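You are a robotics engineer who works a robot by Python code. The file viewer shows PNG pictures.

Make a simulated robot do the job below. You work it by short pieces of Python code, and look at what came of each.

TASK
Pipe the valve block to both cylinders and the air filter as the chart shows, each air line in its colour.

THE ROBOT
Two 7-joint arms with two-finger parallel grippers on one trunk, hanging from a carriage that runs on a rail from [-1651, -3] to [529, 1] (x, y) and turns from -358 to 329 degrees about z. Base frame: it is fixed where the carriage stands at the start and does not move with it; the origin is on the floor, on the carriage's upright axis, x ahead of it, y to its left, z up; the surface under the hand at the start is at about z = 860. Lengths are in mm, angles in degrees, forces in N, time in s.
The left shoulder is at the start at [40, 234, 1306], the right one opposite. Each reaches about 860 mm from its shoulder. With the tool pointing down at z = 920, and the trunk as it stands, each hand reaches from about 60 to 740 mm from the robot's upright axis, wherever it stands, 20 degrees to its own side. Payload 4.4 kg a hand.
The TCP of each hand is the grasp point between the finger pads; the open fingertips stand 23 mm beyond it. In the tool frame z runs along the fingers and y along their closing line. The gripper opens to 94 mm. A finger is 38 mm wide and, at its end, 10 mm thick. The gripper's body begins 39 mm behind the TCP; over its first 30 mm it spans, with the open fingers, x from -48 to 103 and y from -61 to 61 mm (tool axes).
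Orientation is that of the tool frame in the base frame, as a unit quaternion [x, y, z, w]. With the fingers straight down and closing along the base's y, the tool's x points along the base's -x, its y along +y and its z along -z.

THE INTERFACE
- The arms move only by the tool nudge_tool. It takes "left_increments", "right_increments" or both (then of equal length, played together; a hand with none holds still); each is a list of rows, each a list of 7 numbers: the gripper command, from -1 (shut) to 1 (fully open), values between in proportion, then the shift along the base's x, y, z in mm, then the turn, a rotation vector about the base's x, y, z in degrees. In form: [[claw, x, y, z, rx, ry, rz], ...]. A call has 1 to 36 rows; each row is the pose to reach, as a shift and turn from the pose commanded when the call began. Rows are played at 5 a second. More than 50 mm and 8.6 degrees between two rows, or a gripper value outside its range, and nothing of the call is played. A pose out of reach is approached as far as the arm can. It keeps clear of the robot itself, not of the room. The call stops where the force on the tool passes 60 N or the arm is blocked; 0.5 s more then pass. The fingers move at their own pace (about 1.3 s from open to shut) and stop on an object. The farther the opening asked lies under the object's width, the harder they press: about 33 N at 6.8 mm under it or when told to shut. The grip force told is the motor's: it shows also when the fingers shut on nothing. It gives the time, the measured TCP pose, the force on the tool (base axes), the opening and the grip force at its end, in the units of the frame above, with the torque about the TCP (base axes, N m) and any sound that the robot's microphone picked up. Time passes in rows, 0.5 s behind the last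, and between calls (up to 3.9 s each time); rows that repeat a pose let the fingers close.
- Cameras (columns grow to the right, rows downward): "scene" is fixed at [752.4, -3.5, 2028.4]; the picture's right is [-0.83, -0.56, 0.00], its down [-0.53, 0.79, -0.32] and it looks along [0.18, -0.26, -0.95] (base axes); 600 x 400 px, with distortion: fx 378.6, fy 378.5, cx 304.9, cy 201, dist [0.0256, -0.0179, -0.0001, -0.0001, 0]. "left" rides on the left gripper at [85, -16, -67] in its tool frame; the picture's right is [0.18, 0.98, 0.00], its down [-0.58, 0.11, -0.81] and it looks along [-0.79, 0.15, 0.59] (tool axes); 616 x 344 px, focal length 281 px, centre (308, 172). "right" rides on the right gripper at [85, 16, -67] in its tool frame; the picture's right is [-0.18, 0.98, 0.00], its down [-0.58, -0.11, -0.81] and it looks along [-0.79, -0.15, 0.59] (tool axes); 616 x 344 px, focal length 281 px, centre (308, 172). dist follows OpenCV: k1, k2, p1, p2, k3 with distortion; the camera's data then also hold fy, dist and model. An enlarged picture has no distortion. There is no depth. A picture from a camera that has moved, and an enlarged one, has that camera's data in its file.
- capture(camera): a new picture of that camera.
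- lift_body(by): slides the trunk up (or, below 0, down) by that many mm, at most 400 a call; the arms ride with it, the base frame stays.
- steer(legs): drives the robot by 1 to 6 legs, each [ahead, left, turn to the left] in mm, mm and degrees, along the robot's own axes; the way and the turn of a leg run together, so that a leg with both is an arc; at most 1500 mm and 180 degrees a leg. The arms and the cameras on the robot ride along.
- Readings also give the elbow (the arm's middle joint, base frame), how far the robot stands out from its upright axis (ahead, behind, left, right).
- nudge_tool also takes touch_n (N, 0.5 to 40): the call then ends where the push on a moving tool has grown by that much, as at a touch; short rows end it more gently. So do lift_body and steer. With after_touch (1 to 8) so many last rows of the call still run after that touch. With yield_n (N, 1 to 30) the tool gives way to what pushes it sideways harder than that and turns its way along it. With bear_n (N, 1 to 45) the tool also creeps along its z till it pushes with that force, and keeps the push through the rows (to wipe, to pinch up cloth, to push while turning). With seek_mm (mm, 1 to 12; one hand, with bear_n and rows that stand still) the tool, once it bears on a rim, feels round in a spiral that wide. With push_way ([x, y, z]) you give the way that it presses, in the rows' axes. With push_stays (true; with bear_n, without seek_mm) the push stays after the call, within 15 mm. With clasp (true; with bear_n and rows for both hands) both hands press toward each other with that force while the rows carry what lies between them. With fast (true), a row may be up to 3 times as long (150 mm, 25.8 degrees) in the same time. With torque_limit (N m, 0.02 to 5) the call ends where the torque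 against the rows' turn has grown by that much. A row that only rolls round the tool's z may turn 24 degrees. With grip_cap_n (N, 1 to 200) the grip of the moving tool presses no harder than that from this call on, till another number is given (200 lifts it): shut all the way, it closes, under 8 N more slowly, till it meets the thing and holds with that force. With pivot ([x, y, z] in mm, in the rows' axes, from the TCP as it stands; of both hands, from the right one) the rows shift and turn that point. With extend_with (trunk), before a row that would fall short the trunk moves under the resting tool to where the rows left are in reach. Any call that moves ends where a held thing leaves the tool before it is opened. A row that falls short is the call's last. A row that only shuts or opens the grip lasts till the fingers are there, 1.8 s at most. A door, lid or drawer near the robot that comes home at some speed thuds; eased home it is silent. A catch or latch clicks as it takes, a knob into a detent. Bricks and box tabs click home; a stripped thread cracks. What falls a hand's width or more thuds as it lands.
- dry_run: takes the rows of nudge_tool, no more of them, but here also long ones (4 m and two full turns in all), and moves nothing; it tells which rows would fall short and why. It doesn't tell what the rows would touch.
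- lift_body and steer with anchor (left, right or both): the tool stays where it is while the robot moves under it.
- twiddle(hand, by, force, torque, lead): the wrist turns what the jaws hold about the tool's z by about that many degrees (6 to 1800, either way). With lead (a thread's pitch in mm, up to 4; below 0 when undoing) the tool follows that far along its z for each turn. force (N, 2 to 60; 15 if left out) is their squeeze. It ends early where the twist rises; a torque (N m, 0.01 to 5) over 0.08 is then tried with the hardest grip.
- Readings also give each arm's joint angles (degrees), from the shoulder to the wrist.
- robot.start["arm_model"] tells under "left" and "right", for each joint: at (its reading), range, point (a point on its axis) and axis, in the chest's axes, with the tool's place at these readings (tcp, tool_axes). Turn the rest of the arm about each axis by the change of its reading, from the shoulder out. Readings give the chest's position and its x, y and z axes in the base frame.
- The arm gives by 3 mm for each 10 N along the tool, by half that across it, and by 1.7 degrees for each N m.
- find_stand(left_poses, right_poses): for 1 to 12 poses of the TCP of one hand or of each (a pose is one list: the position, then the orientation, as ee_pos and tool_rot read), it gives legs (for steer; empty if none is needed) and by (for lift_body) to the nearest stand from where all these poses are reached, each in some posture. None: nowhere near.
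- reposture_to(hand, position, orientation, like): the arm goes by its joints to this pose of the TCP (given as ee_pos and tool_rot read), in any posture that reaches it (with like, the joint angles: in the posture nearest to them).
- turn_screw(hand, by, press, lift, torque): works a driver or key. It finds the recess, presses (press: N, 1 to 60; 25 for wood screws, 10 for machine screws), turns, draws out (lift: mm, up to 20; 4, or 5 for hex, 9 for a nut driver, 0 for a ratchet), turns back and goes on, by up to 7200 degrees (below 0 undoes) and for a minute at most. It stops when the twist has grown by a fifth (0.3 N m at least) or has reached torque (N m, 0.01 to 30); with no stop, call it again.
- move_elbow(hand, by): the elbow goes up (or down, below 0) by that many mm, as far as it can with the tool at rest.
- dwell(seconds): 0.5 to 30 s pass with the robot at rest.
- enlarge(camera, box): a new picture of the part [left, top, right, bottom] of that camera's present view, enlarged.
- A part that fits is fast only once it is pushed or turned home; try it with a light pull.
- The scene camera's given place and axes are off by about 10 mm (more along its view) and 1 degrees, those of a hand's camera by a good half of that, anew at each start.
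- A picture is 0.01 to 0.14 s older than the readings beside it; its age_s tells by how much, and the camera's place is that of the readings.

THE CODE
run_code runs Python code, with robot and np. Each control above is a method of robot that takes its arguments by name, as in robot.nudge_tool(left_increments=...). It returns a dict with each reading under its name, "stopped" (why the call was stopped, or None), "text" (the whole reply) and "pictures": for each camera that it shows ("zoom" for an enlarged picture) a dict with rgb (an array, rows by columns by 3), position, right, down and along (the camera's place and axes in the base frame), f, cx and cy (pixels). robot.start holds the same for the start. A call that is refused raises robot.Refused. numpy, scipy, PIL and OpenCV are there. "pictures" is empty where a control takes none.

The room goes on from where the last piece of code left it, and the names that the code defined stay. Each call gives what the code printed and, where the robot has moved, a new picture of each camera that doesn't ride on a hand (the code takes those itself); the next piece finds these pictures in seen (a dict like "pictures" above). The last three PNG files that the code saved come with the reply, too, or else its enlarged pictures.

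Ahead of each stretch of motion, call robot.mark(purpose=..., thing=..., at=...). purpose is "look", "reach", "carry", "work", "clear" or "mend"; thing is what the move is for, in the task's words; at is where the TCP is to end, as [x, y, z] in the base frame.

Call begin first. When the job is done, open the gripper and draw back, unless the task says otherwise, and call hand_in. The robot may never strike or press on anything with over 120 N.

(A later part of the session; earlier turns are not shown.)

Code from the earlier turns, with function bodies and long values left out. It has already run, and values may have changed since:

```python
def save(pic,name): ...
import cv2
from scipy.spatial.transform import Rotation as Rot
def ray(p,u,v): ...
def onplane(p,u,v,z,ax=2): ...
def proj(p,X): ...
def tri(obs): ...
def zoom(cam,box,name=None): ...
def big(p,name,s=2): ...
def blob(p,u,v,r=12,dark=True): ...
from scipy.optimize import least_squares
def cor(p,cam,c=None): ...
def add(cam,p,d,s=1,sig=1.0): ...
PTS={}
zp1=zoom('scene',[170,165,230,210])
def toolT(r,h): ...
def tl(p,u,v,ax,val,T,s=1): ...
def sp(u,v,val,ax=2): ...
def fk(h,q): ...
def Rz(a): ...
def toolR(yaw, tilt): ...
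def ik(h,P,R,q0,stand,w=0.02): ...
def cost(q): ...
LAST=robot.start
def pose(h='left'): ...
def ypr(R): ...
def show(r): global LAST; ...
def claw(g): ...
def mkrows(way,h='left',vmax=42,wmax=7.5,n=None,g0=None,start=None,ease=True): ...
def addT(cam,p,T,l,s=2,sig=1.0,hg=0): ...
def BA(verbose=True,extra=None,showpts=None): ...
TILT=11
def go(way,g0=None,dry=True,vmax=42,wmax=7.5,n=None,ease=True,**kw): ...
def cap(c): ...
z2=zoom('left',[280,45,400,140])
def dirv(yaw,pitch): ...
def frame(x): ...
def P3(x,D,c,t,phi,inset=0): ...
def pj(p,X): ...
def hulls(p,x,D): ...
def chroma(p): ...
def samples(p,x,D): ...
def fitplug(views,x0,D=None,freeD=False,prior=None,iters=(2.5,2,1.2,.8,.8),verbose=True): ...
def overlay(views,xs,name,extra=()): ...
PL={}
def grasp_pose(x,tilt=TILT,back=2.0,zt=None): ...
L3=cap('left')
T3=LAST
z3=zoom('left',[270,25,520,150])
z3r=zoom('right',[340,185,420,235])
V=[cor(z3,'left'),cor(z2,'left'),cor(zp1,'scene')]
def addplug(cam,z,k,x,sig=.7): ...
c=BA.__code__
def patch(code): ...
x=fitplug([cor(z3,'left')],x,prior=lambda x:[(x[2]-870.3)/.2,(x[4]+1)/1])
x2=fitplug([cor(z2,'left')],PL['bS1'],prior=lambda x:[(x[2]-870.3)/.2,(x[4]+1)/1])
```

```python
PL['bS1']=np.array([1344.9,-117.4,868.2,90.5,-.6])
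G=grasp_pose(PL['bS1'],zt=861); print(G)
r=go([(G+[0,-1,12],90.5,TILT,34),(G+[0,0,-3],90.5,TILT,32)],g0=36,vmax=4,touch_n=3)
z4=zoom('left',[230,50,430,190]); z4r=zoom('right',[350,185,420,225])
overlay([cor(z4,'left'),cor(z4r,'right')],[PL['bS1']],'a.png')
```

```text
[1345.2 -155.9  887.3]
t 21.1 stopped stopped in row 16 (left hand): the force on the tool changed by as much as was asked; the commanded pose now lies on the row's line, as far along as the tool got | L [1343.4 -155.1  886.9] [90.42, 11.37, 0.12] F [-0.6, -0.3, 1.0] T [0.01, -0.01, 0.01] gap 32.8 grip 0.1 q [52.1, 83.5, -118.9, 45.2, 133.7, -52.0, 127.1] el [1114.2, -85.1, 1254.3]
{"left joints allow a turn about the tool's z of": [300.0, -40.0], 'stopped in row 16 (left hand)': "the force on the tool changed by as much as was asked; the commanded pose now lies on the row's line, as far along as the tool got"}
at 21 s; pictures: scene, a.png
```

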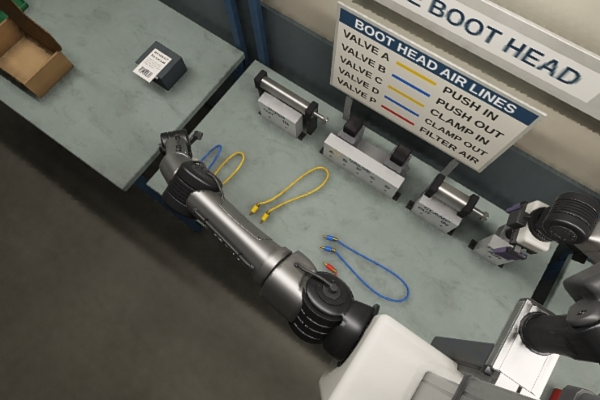

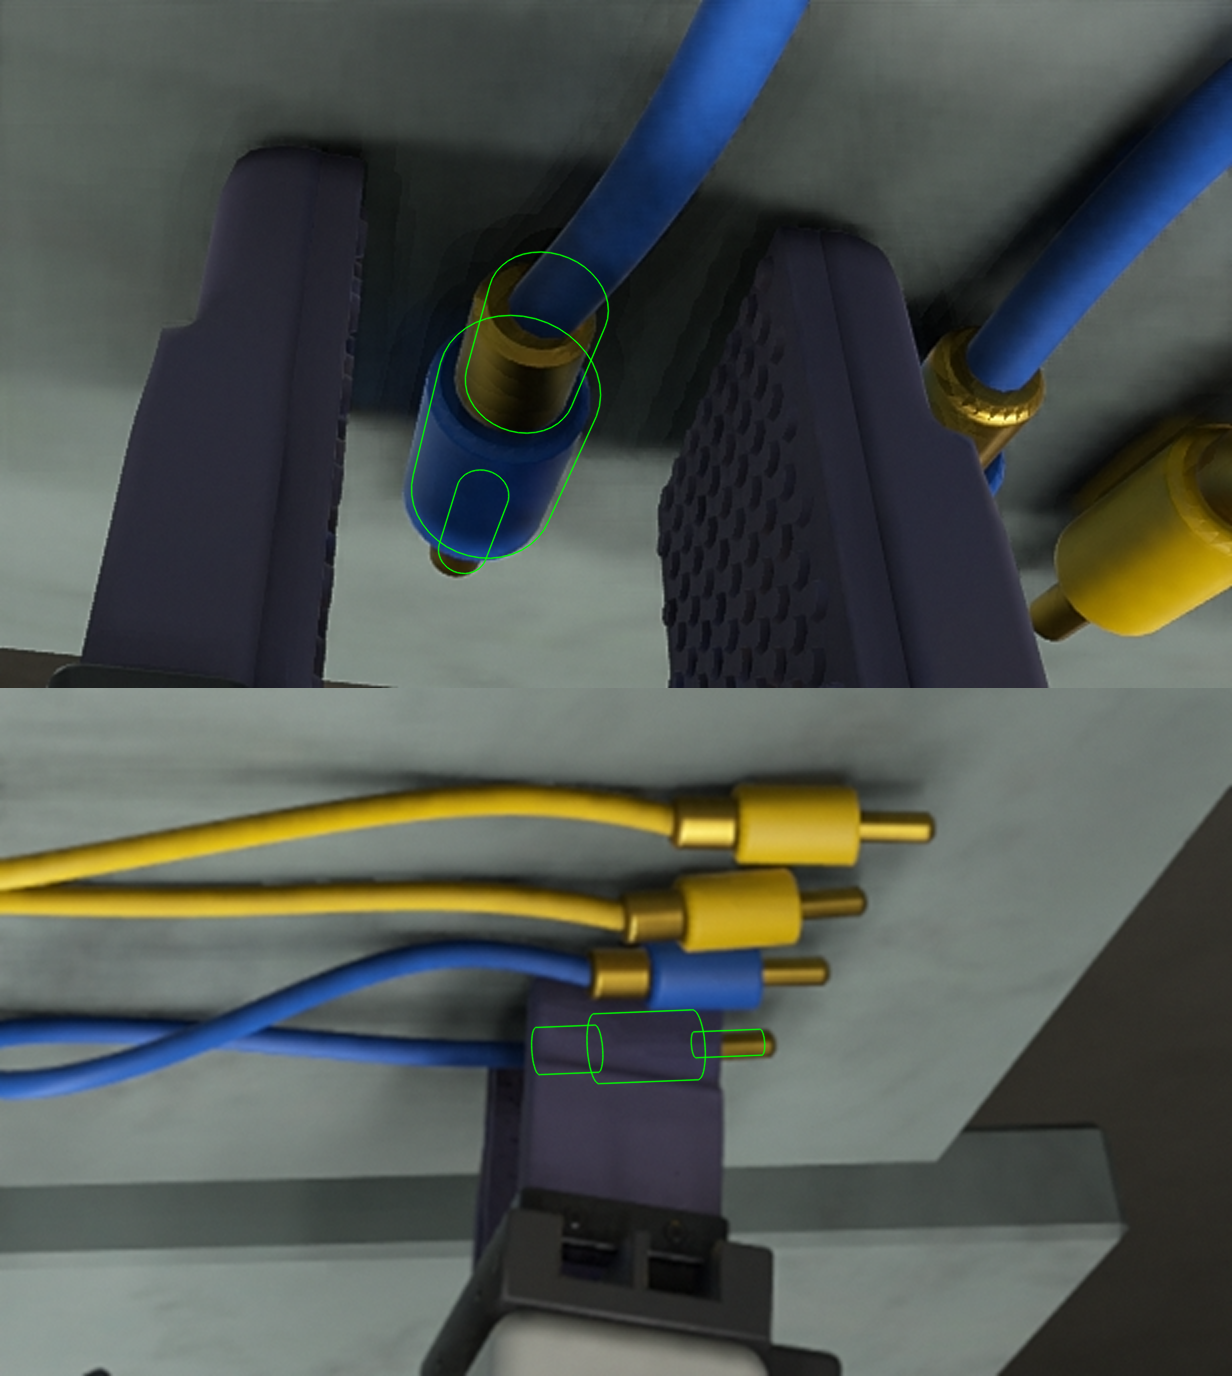

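```python
TZ=861.2; T4=LAST
z5r=zoom('right',[350,200,410,235]); big(z5r,'a.png')
z5s=zoom('scene',[150,110,230,190]); big(z5s,'b.png')
x=fitplug([cor(z4,'left')],PL['bS1']+[.8,0,0,0,0]); T=pose(); print(T[1].T@(x[:3]-T[0]))
```

```text
plug [1345.8 -117.   868.8   90.5   -0. ] n [29] rms 1.01 sleeve z 868.8 
[-33.7  -2.7  25.3]
at 21 s; pictures: a.png, b.png
```

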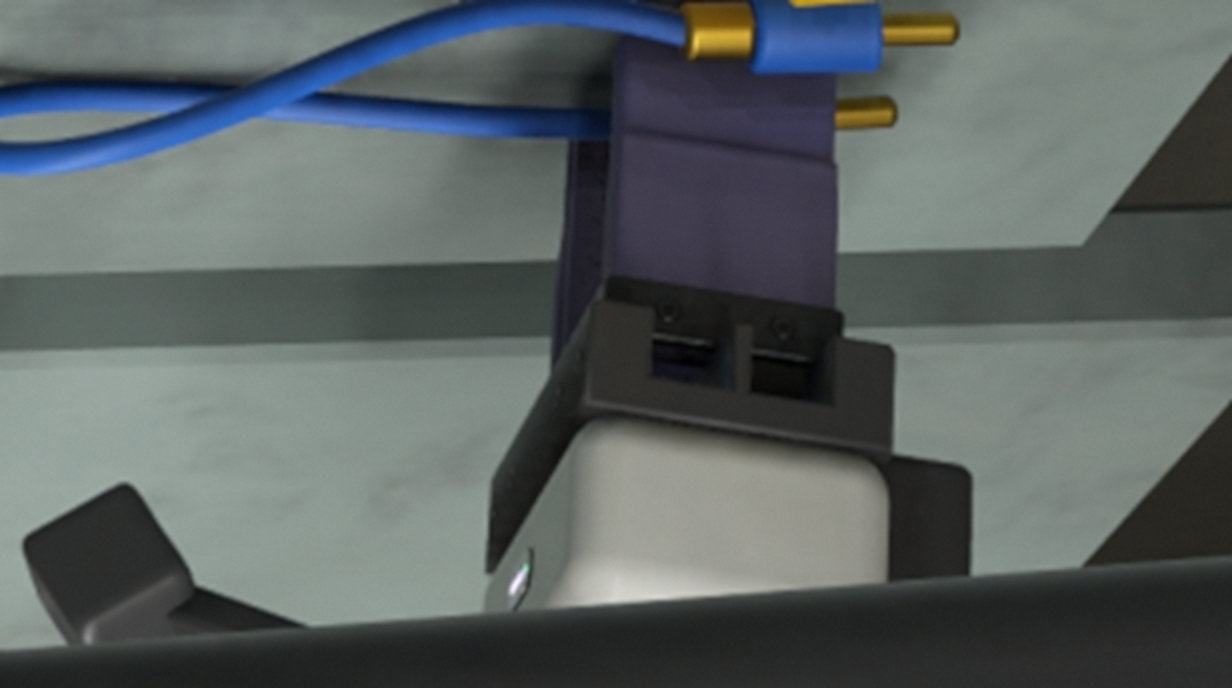

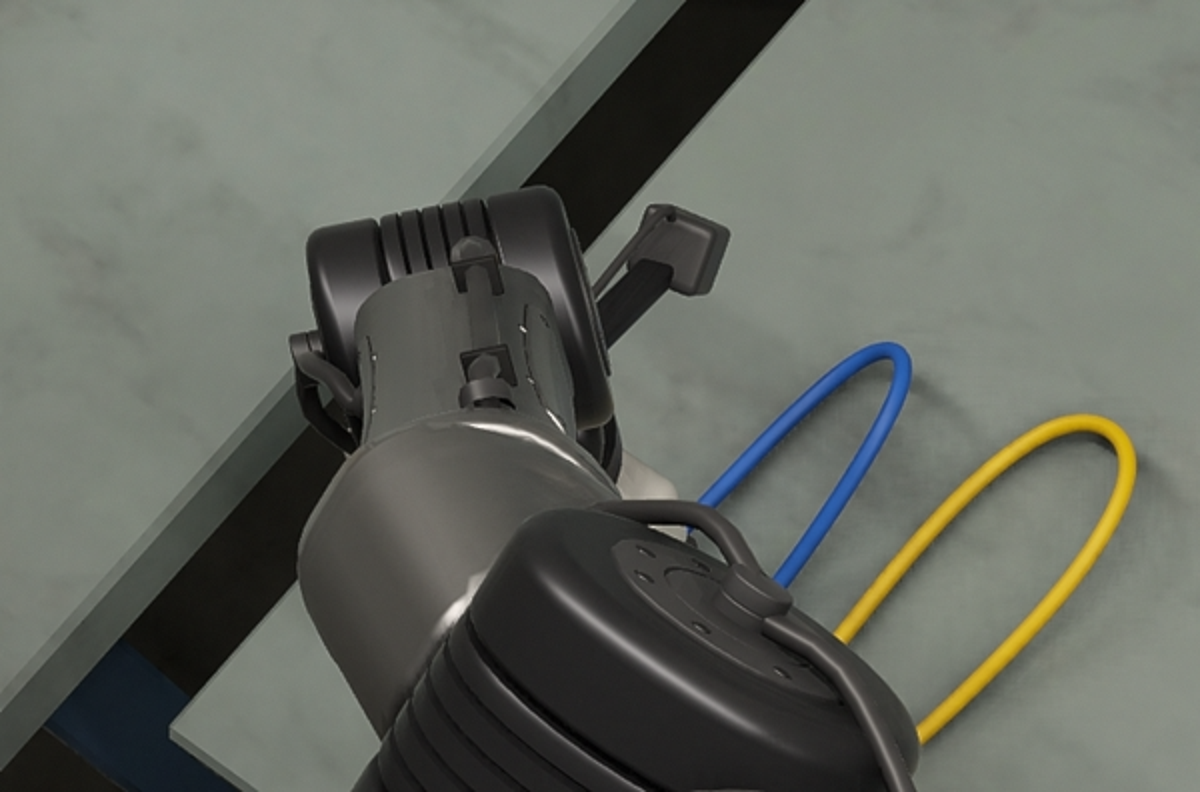

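```python
q=cor(z5r,'right')
for nm,uv,y in[('box front bottom',(972,466),14.5),('rail front bottom',(895,346),47),('rail rear bottom',(596,300),47),('rail front top',(892,452),47),('carrier front',(843,312),16.4+16),('finger front step',(836,165),16.4+14),('finger rear tip',(617,38),16.4+8),('finger front at pin',(837,112),16.4+8),('pin tip',(897,112),-2.7)]:
    print(nm,tl(q,*uv,1,y,T,2))
```

```text
box front bottom [-47.4  14.5 -47.5]
rail front bottom [-25.8  47.  -40.5]
rail rear bottom [ 25.3  47.  -40.6]
rail front top [-25.8  47.  -59.8]
carrier front [-20.1  32.4 -29.7]
finger front step [-18.5  30.4  -1.1]
finger rear tip [20.1 24.4 20. ]
finger front at pin [-19.7  24.4  12. ]
pin tip [-36.8  -2.7  26.2]
at 21 s; pictures: none, as the robot has not moved
```

```python
robot.mark(purpose='reach',thing='short blue air line',at=[1345.3,-155.3,887.4])
r=show(robot.nudge_tool(left_increments=[[claw(22),1.8,0,0.5,0,0,0],[-1,1.8,0,0.5,0,0,0],[-1,1.8,0,0.5,0,0,0]]))
z6=zoom('left',[250,70,390,190]); z6r=zoom('right',[365,195,415,225])
overlay([cor(z6,'left'),cor(z6r,'right')],[],'a.png')
```

```text
t 22.1 stopped None | L [1344.6 -158.   886.1] [90.42, 11.37, 0.12] F [1.4, -1.4, 0.4] T [0.02, -0.01, -0.05] gap 13.4 grip 32.8 q [51.7, 83.0, -118.8, 44.1, 134.5, -52.4, 126.5] el [1113.1, -88.2, 1252.3]
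{"left joints allow a turn about the tool's z of": [300.0, -40.0]}
at 22 s; pictures: scene, a.png
```

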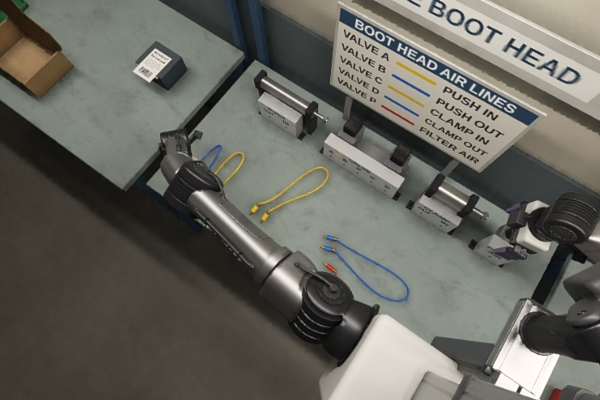

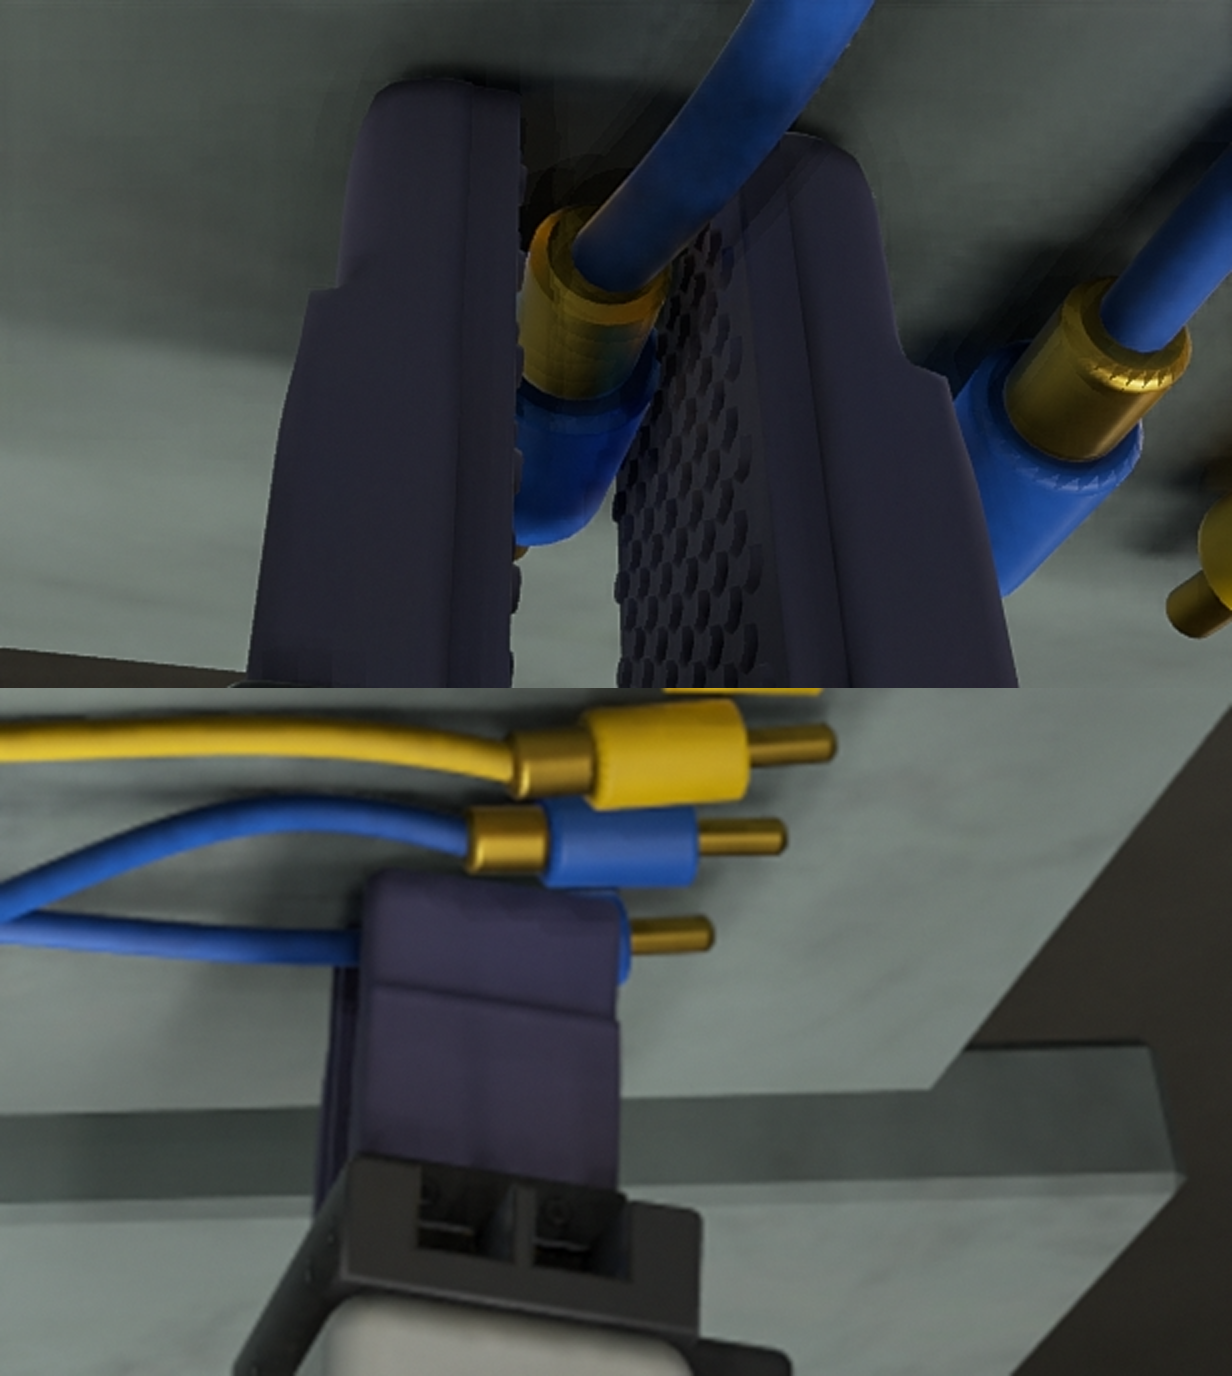

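```python
way=[((1335,-170,980),80,TILT,0),((1300,-215,1180),40,TILT,0),((1220,-260,1270),-5,TILT,0),((1050,-315,1275),-55,TILT,0),((930,-335,1255),-80,TILT,0)]
rows=mkrows(way,vmax=32,wmax=7); print(len(rows))
robot.mark(purpose='carry',thing='short blue air line',at=[930,-335,1255])
r=go(way,vmax=32,wmax=7)
R7=cap('right'); L7=cap('left'); big(R7,'a.png'); big(L7,'b.png')
```

```text
30
t 28.7 stopped None | L [ 931.3 -331.  1252.6] [-79.87, 10.93, 0.17] F [0.1, -0.1, -0.7] T [-0.04, -0.01, 0.0] gap 13.4 grip 32.5 q [71.9, 92.0, -51.2, 133.9, 96.2, -97.8, 52.2] el [1121.5, -56.4, 1324.9]
{"left joints allow a turn about the tool's z of": [220.0, -120.0]}
at 30 s; pictures: scene, a.png, b.png
```

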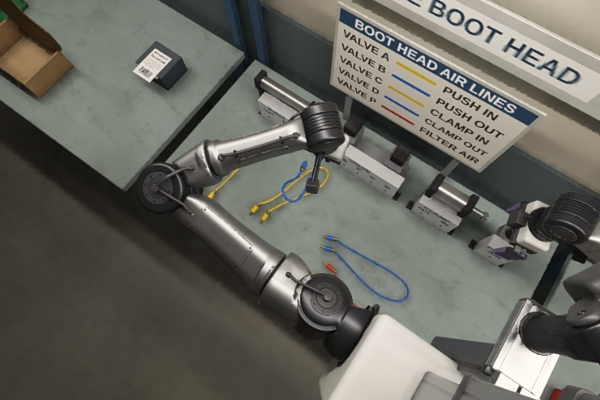

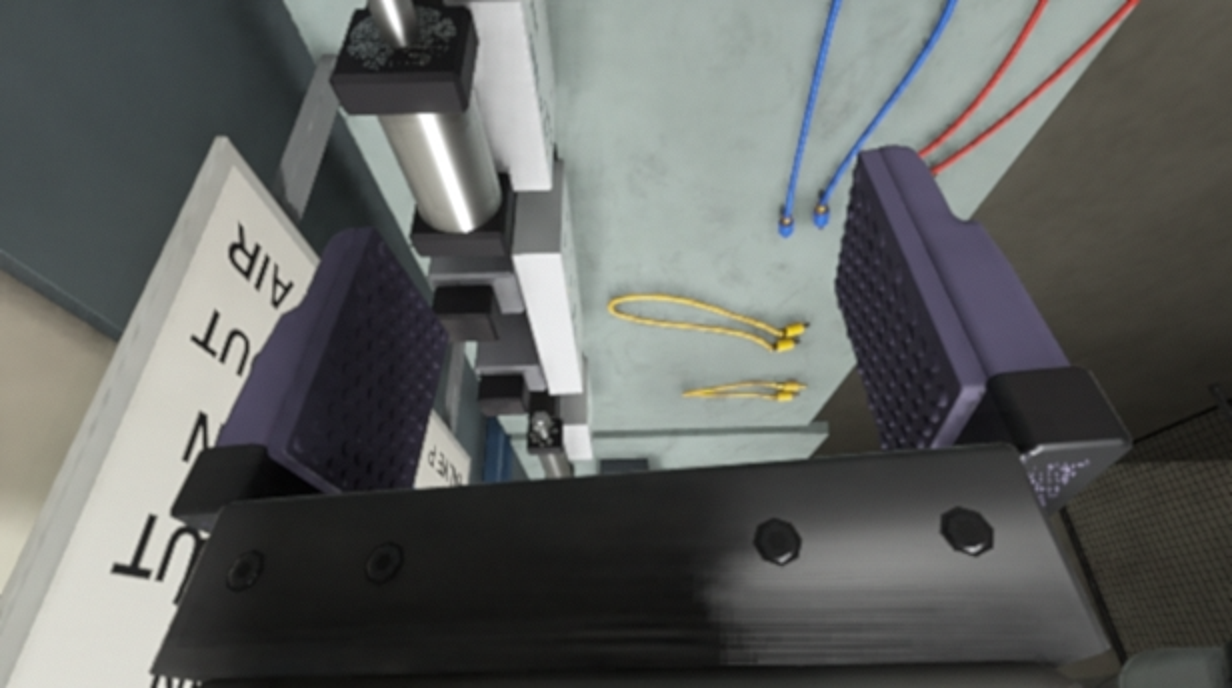

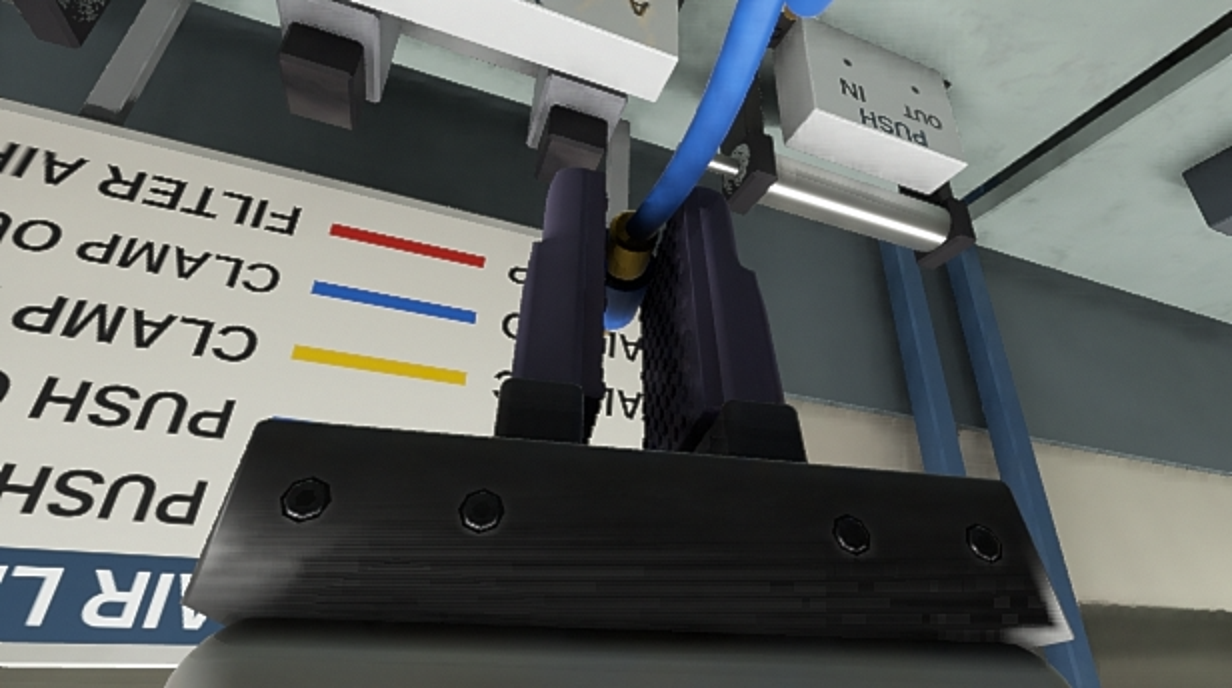

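```python
z7s=zoom('scene',[255,135,355,215]); big(z7s,'a.png')
z7=zoom('left',[330,0,500,110]); big(z7,'b.png'); T7=LAST
```

```text
at 30 s; pictures: a.png, b.png
```

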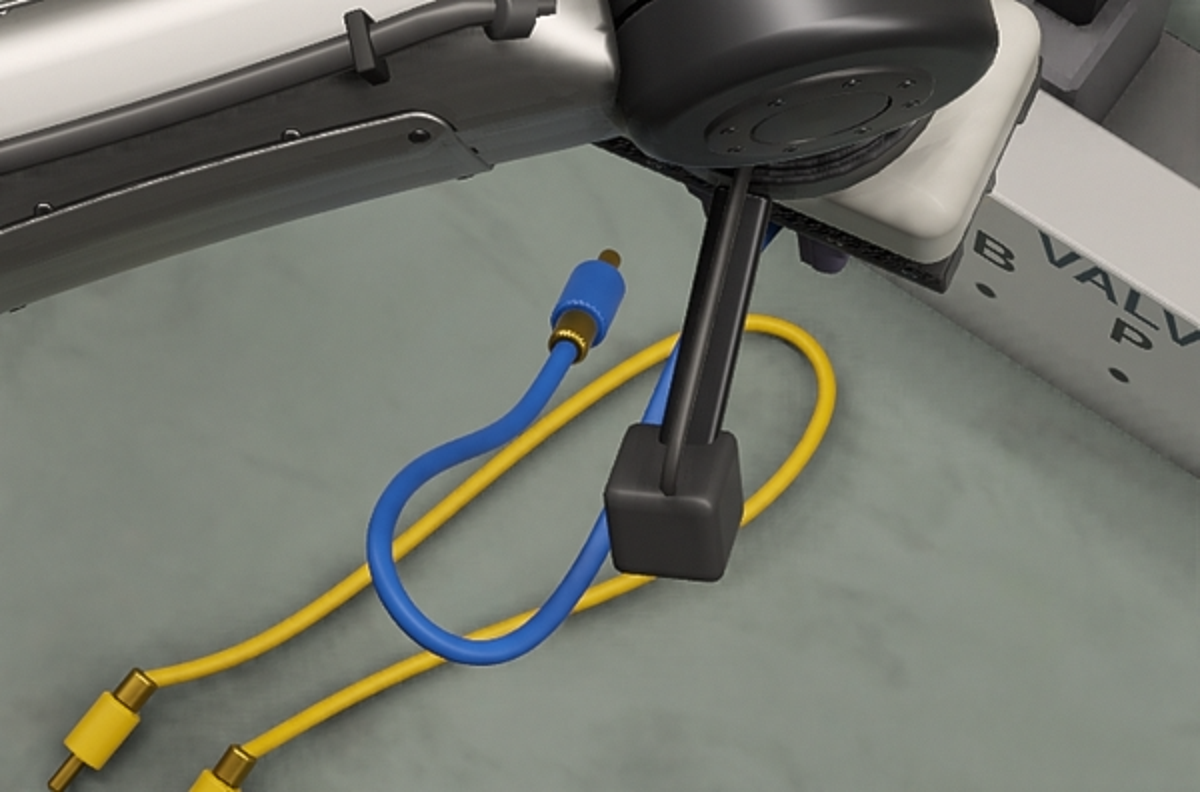

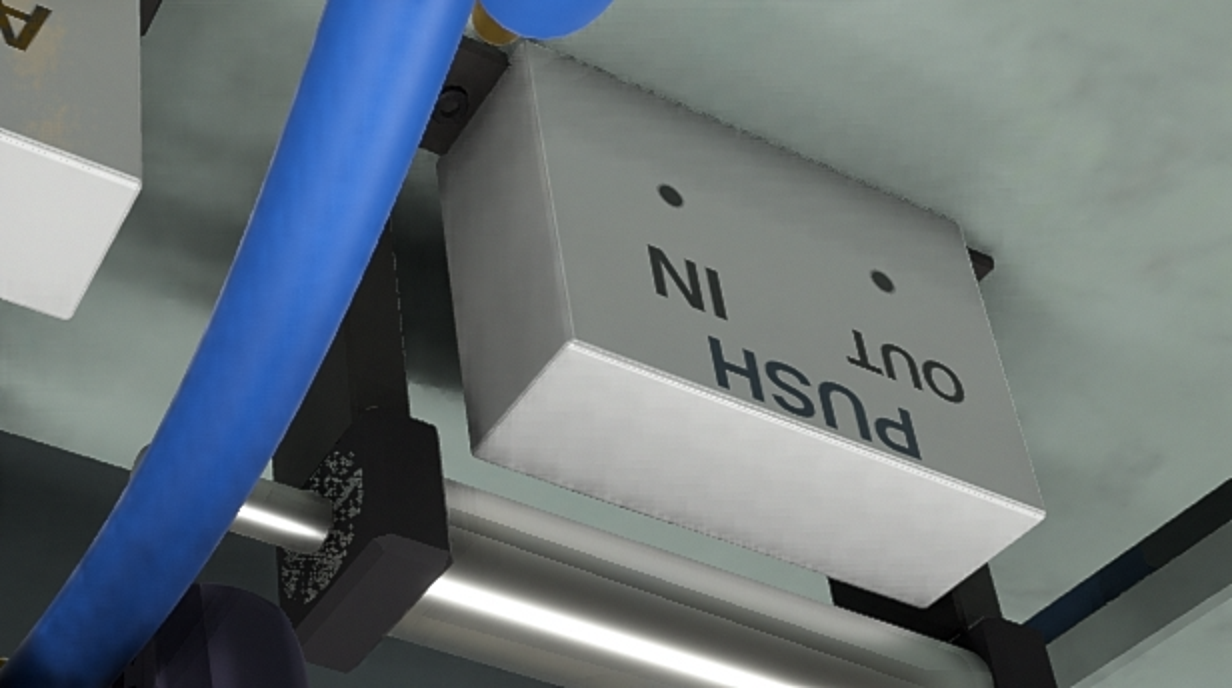

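```python
def T2x(l): return tri([(cor(p,c),u/2-.25,v/2-.25) for p,c,u,v in l])
X,e=T2x([(z7s,'scene',610,257),(z7,'left',494,24)]); print(X,e,X-pose()[0])
x=fitplug([cor(z7s,'scene')],[*X,-85,-35],prior=lambda x:(x[:3]-X)/2); print(x); overlay([cor(z7s,'scene'),cor(z7,'left')],[x],'a.png')
add('left',z7,{k:tuple(2*np.array(blob(z7,u/2,v/2,11))+.5) for k,(u,v) in {'PI':(670,195),'PO':(882,281)}.items()},2,0.5)
add('left',z7,{'pFTR':(572,340),'pFTL':(1046,514),'pBTR':(472,454),'pFBL':(958,222),'vFTL':(142,183),'vBTL':(68,320)},2,1.2)
def ex(C,P): return [(P[k][2]-861.3)/1.0 for k in('vFBL','pFBL','cFBL')]+[(P[k][2]-868.7)/.6 for k in('bS1_b','bS2_b')]
BA(extra=ex,showpts=['A','B','P','C','D','CO','CI','F','PO','PI','vFTL','vFBL','cFTL'])
```

```text
[ 981.3 -327.6 1134.5] [0.16, 0.16] [  50.     3.4 -118.1]
plug [ 981.4 -327.4 1134.   -71.2  -35.8] n [31] rms 0.38 sleeve z 1148.4 
[ 981.4 -327.4 1134.   -71.2  -35.8]
rms 0.5284492753934943 {'sa': array([ 26.2,  39.2, -48.2]), 'sb': array([ 26.2,  21.5, -48.2]), 'tipR': array([18.5,  1. , 22.5])}
scene [2.89, -7.41, -11.5, -1.18, -0.71, -1.02] [1.27, 1.86, 1.04, 0.1, 0.07, 0.06]
left [-2.47, 0.79, -4.24, -0.34, -0.09, -0.06] [0.17, 0.61, 0.54, 0.11, 0.09, 0.06]
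right [-0.18, 1.24, -0.37, 0.99, -0.36, -0.06] [0.19, 0.59, 0.54, 0.1, 0.09, 0.08]
A [ 984.6 -470.8  901.6] [0.6 0.6 0.7]
B [ 932.6 -470.8  901.6] [0.6 0.6 0.7]
C [ 828.6 -470.9  901.6] [0.5 0.6 0.7]
CI [ 575.8 -471.3  901.2] [0.6 0.7 0.9]
CO [ 645.7 -471.2  901.2] [0.5 0.7 0.9]
D [ 776.6 -471.   901.6] [0.5 0.6 0.7]
F [ 410.9 -471.9  900.5] [0.6 0.8 1.2]
P [ 880.6 -470.9  901.6] [0.5 0.6 0.7]
PI [1165.7 -470.9  901.1] [0.8 0.8 1.1]
PO [1235.7 -470.8  901.1] [1.  0.8 1.1]
cFTL [ 674.6 -471.5  969.2] [0.7 0.7 0.9]
vFBL [1014.4 -471.   861.5] [0.8 0.8 0.6]
vFTL [1014.5 -470.8  969.6] [0.7 0.7 0.7]
big pBTR right [-3.4  0.3]
big tipR 1 [ 1.3 -2.8]
big tipR -1 [-1.3  3.1]
at 30 s; pictures: a.png
```

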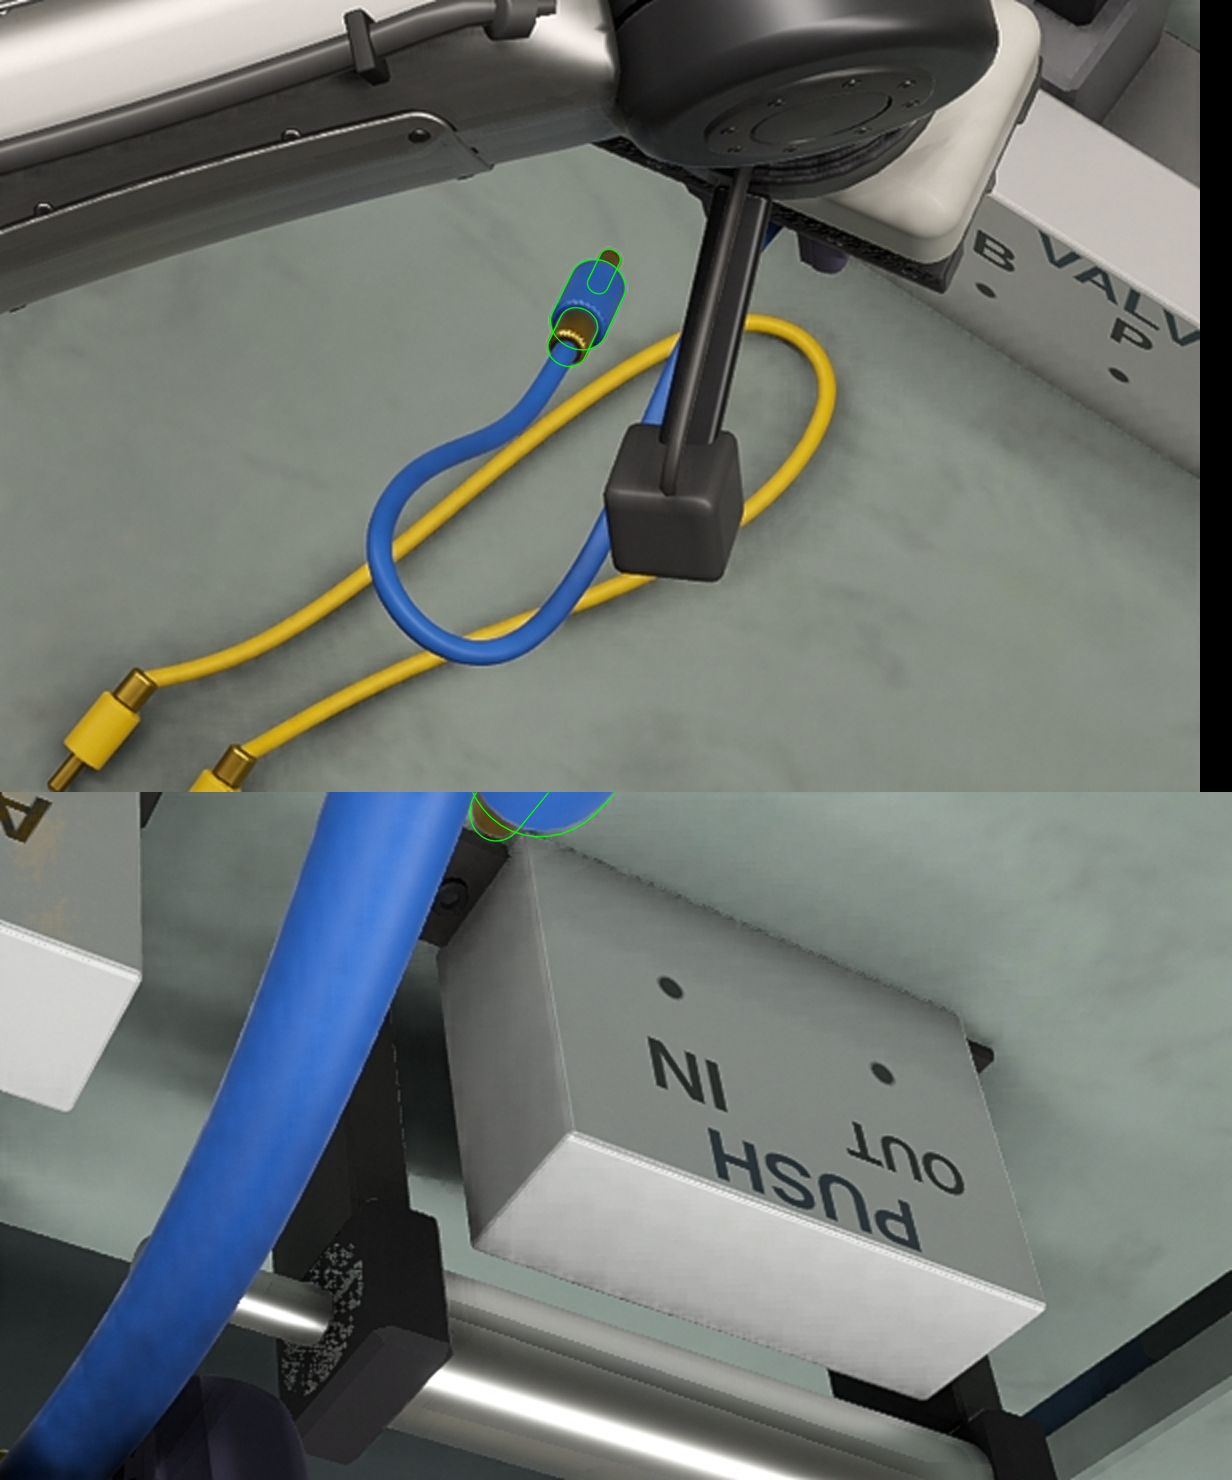

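```python
PORT={k:PTS[k].copy() for k in['A','B','P','C','D','CO','CI','F','PO','PI']}
for k in PORT: PORT[k][2]=901.3
tipT=np.array([-35.8,0,26.3])
def insert_pose(port,gap,tip=None,yaw=-90,tilt=TILT): return PORT[port]+[0,gap,0]-toolR(yaw,tilt)@(tipT if tip is None else tip)
Pp=insert_pose('CO',14); print(Pp)
robot.mark(purpose='carry',thing='short blue air line',at=Pp.tolist())
r=go([((790,-345,1060),-88,TILT,0),((735,-358,968),-90,TILT,0),((680,-385,930),-90,TILT,0),(Pp,-90,TILT,0)],vmax=28)
CMD=Pp.copy()
def around(cam,X,half,asp=616/344):
    p=cor(cap(cam),cam); u,v=proj(p,X); s=p['f']/((np.array(X)-p['position'])@p['along']); h=half*s; H,W=p['rgb'].shape[:2]
    b=[max(u-h*asp,0),max(v-h,0),min(u+h*asp,W),min(v+h,H)]
    return zoom(cam,b)
def stack(l,name): overlay(l,[],name)
za_=around('left',PORT['CO']+[0,15,0],32); zb_=around('right',PORT['CO']+[0,25,0],40)
overlay([cor(za_,'left'),cor(zb_,'right')],[],'a.png',extra=[PORT['CO'],pose()[0]+pose()[1]@tipT])
big(cap('left'),'b.png')
```

```text
[ 645.7 -417.1  920.3]
t 34.5 stopped None | L [ 646.9 -418.7  923.8] [-89.87, 10.87, -0.34] F [-0.8, 0.3, -0.2] T [-0.05, -0.02, 0.0] gap 13.4 grip 33.3 q [49.8, 38.4, -81.3, 115.6, 44.1, -85.1, 76.1] el [952.6, -279.6, 1112.6]
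{"left joints allow a turn about the tool's z of": [280.0, -160.0]}
at 35 s; pictures: scene, a.png, b.png
```

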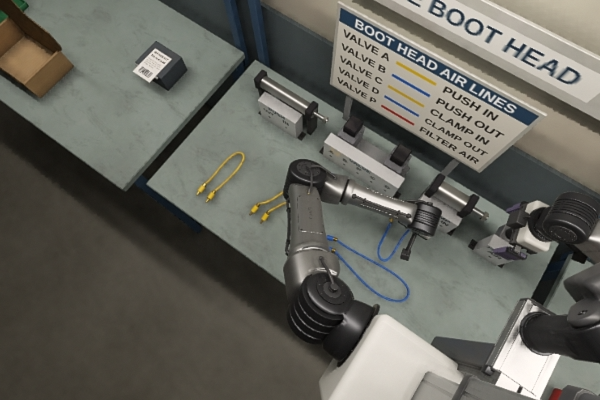

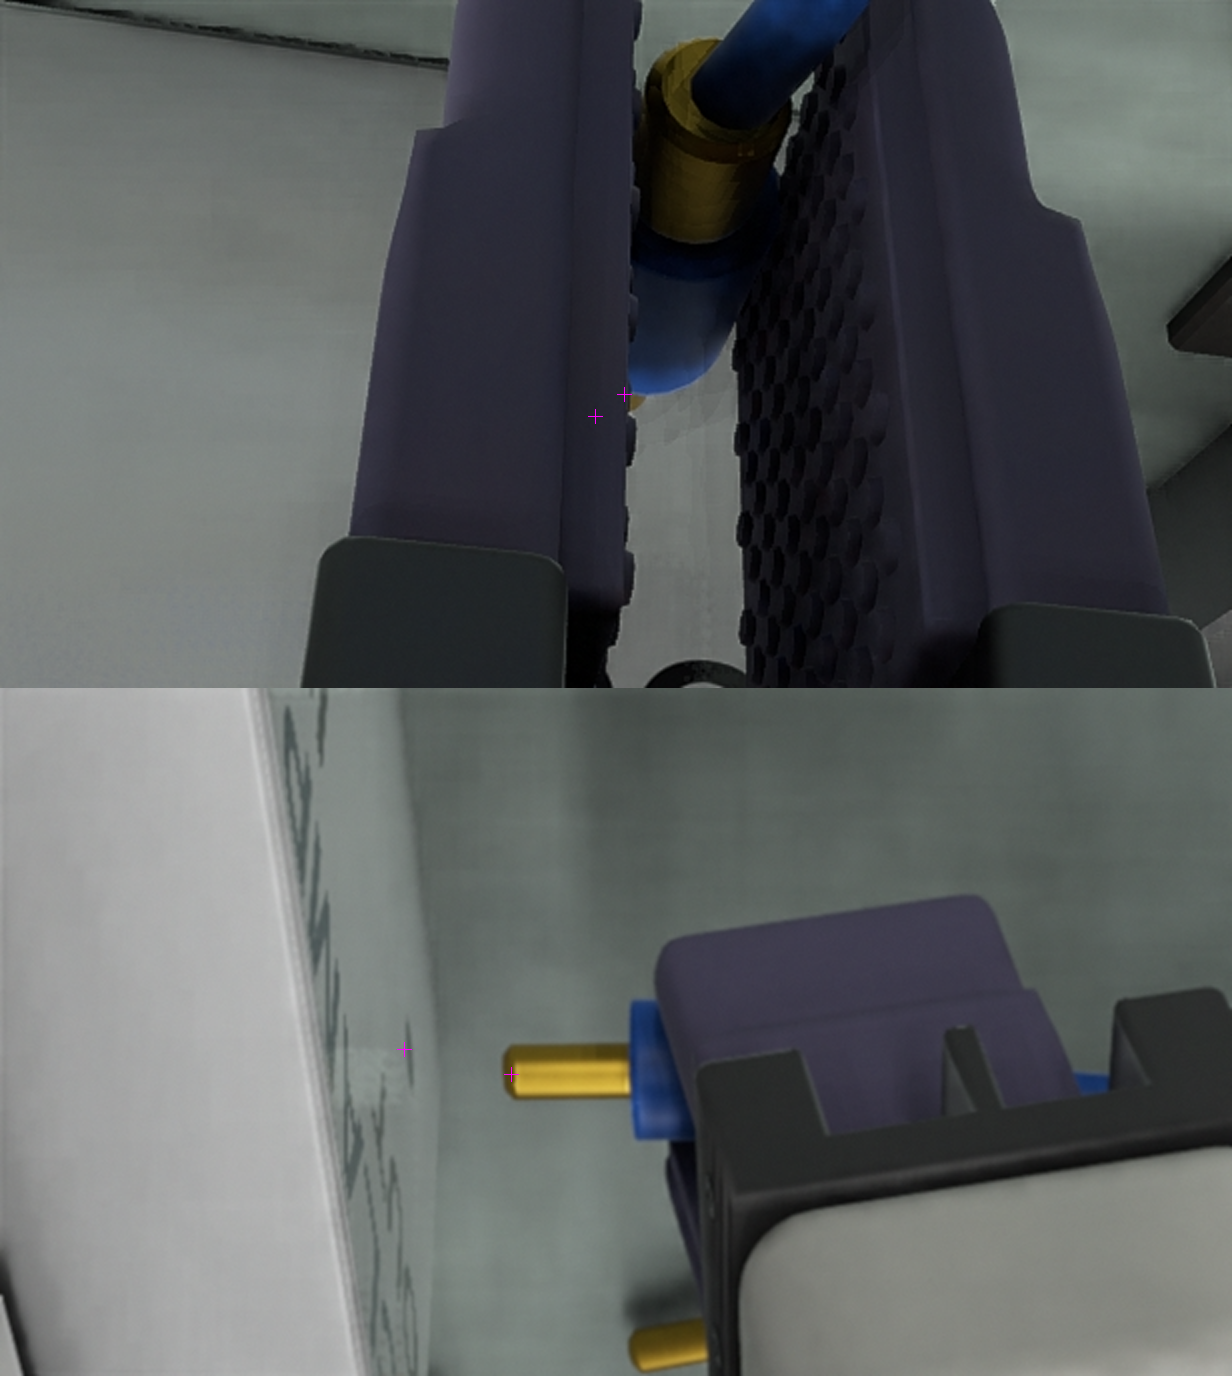

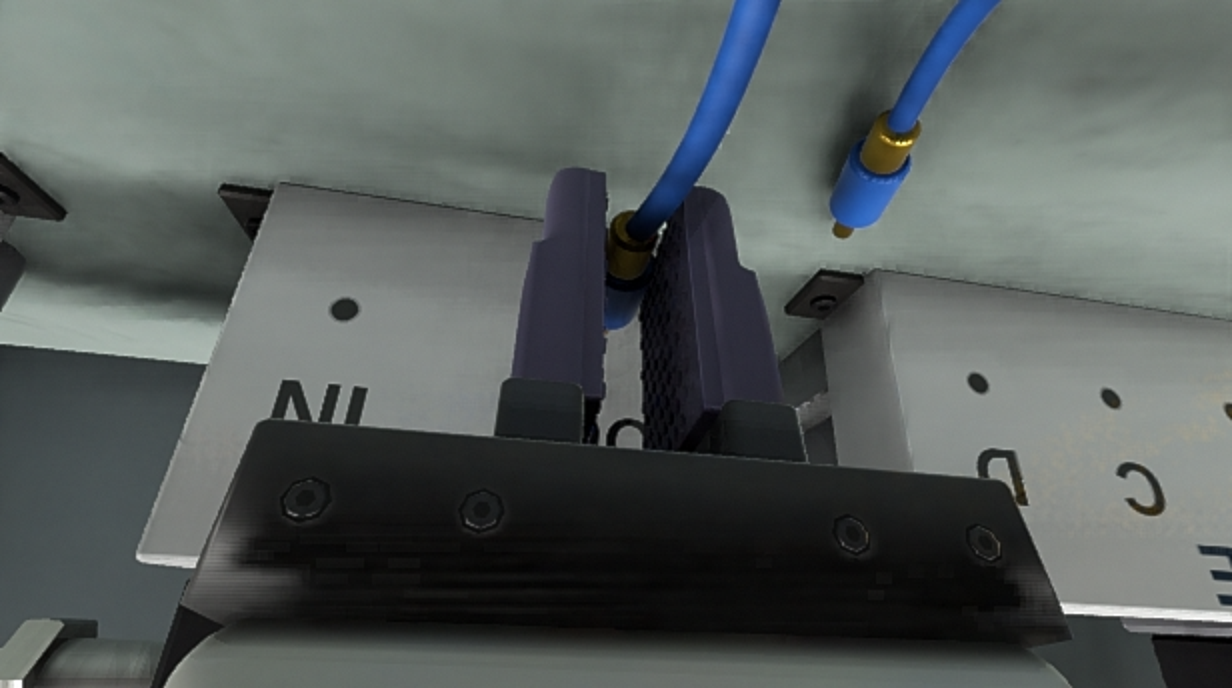

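```python
def portobs(names,cam='left'):
    out=[]; full=cor(cap(cam),cam)
    for k in names:
        u,v=proj(full,PORT[k]); s=full['f']/((PORT[k]-full['position'])@full['along']); h=max(12*s,29)
        z=zoom(cam,[max(u-h*1.79,0),max(v-h,0),min(u+h*1.79,616),min(v+h,344)]); q=cor(z,cam)
        u,v=proj(q,PORT[k]); s=q['f']/((PORT[k]-q['position'])@q['along'])
        out.append((k,z)+blob(z,u,v,int(s*6.5)+2))
    return out
def loc(obs,verbose=True):
    p0,R0=pose()
    def f(d):
        Rd=Rot.from_rotvec(np.radians(d[3:])).as_matrix(); r=[]
        for k,z,u,v in obs:
            q=cor(z,'left'); X=Rd.T@(PORT[k]-p0-d[:3])+p0
            s=q['f']/((X-q['position'])@q['along']); r+=list((proj(q,X)-[u,v])/s/.2)
        return np.r_[r,d/[1.3,1.3,1.3,.15,.15,.15]]
    s=least_squares(f,np.zeros(6)); d=s.x
    if verbose: print('loc',np.round(d,2).tolist(),'res mm',np.round(s.fun[:-6]*.2,2).tolist(),'true TCP',p0+d[:3])
    return p0+d[:3],Rot.from_rotvec(np.radians(d[3:])).as_matrix()@R0
def recam(z,Tt):
    # hand camera picture placed by the corrected tool pose
    p0,R0=pose(); q=cor(z,'left'); Rd=Tt[1]@R0.T
    q['position']=Tt[0]+Rd@(q['position']-p0)
    for k in('right','down','along'): q[k]=Rd@q[k]
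    return q
ob=portobs(['CI','D','C']); L8=cap('left')
for k,z,u,v in ob: add('left',z,{k:(u,v)},1,1.0)
add('left',L8,{'cFBR':(279,182),'cFTR':(137,556)},2,.8)
addT('left',L8,pose(),[('tipR',-1,(605,173))],2,1.5,6.7)
add('right',zb_,{'CO':(409.5,365)},2,1.0)
c=BA.__code__
def patch(code):
    return code.replace(co_consts=tuple((1.2,1.2,1.2,.15,.15,.15) if k==(.8,.8,.8,.14,.14,.14) else (patch(k) if hasattr(k,'co_consts') else k) for k in code.co_consts))
BA.__code__=patch(c)
def ex(C,P): return [(P[k][2]-861.3)/1.0 for k in('vFBL','pFBL','cFBL')]+[(P[k][2]-868.7)/.6 for k in('bS1_b','bS2_b')]+[(P[k][2]-P['A'][2])/.1 for k in('CO','PO','F')]
BA(extra=ex,showpts=list(PORT))
PORT={k:PTS[k].copy() for k in PORT}
Tt=loc(ob)
q=cor(zb_,'right'); 
tip=onplane(q,505/2-.25,383.5/2-.25,(Tt[0]+Tt[1]@tipT)[0],0); hole=onplane(q,409.5/2-.25,365/2-.25,PORT['CO'][0],0)
print('tip by model',Tt[0]+Tt[1]@tipT-PORT['CO'],'by right cam',tip-hole, 'hole',hole-PORT['CO'])
print('hole dia',[ (k,round(2*np.sqrt((cv2.cvtColor(z['rgb'],cv2.COLOR_RGB2GRAY)[int(v)-60:int(v)+60,int(u)-60:int(u)+60]<0.6*np.median(z['rgb'])).sum()/np.pi)/(z['f']/((PORT[k]-z['position'])@z['along'])),1)) for k,z,u,v in ob[:1]])
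```

```text
rms 0.5293752327870943 {'sa': array([ 26.1,  39.2, -48.2]), 'sb': array([ 26.2,  21.5, -48.2]), 'tipR': array([18.3,  1.1, 22.7])}
scene [2.28, -7.83, -11.59, -1.2, -0.67, -1.01] [1.34, 1.77, 1.21, 0.1, 0.08, 0.06]
left [-2.47, 0.89, -4.26, -0.35, -0.11, -0.06] [0.17, 0.62, 0.55, 0.11, 0.1, 0.06]
right [-0.16, 1.35, -0.39, 0.99, -0.36, -0.05] [0.2, 0.6, 0.54, 0.1, 0.1, 0.08]
A [ 984.4 -470.8  901.8] [0.7 0.7 0.6]
B [ 932.3 -470.9  901.8] [0.6 0.7 0.6]
C [ 828.3 -470.9  901.8] [0.5 0.6 0.6]
CI [ 575.5 -471.2  901.9] [0.5 0.6 0.6]
CO [ 645.5 -471.2  901.8] [0.5 0.6 0.6]
D [ 776.4 -471.   901.8] [0.5 0.6 0.6]
F [ 410.8 -471.5  901.8] [0.7 0.7 0.6]
P [ 880.4 -470.9  901.8] [0.6 0.6 0.6]
PI [1165.2 -470.7  901.8] [0.9 0.8 0.6]
PO [1235.1 -470.6  901.8] [1.  0.8 0.6]
big pBTR right [-3.4  0.4]
big tipR 1 [ 1.4 -2.9]
big tipR -1 [-1.6  3. ]
loc [0.61, -0.27, -0.33, 0.0, 0.02, 0.02] res mm [0.02, 0.01, -0.01, -0.02, 0.01, 0.01] true TCP [ 647.5 -419.   923.5]
tip by model [ 2.  12.1  2.6] by right cam [ 2.  10.9  1. ] hole [0.  0.7 0.7]
hole dia [('CI', np.float64(6.8))]
at 35 s; pictures: 084_zoom.png, 085_zoom.png, 086_zoom.png
```

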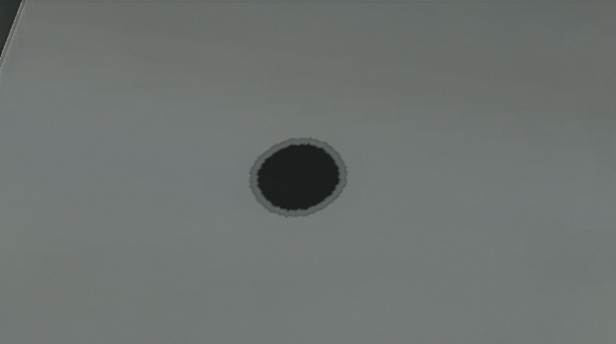

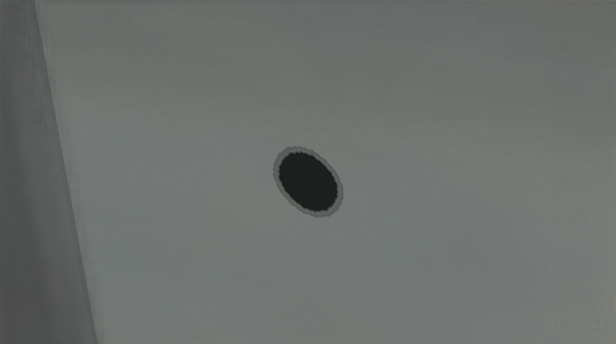

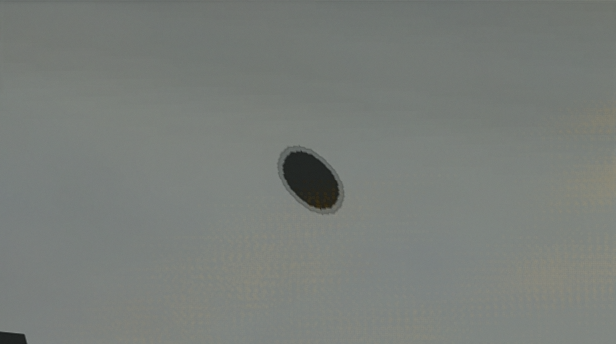

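```python
robot.mark(purpose='work',thing='short blue air line into CLAMP OUT',at=[645.5,-444,922.3])
rows=[[-1,-2,-3,-1.2,0,0,0],[-1,-2,-6,-1.2,0,0,0]]+[[-1,-2,-y,-1.2,0,0,0] for y in np.arange(8.5,26.1,2.5)]
r=show(robot.nudge_tool(left_increments=rows,touch_n=10))
zb_=around('right',PORT['CO']+[0,15,0],40); za_=around('left',PORT['CO']+[0,15,0],32)
overlay([cor(za_,'left'),cor(zb_,'right')],[],'a.png',extra=[PORT['CO']])
Tt=loc(portobs(['CI','D','C']))
```

```text
t 36.8 stopped None | L [ 644.9 -439.5  921.7] [-89.84, 10.71, -0.02] F [3.8, 8.1, 3.0] T [0.02, -0.05, 0.12] gap 13.4 grip 32.9 q [50.8, 36.8, -80.5, 111.4, 45.6, -84.4, 73.6] el [943.6, -289.3, 1113.2]
{"left joints allow a turn about the tool's z of": [280.0, -160.0]}
loc [1.87, -1.0, -0.85, 0.0, -0.02, -0.02] res mm [0.05, -0.01, 0.02, 0.02, -0.03, -0.0] true TCP [ 646.8 -440.5  920.8]
at 37 s; pictures: scene, a.png
```

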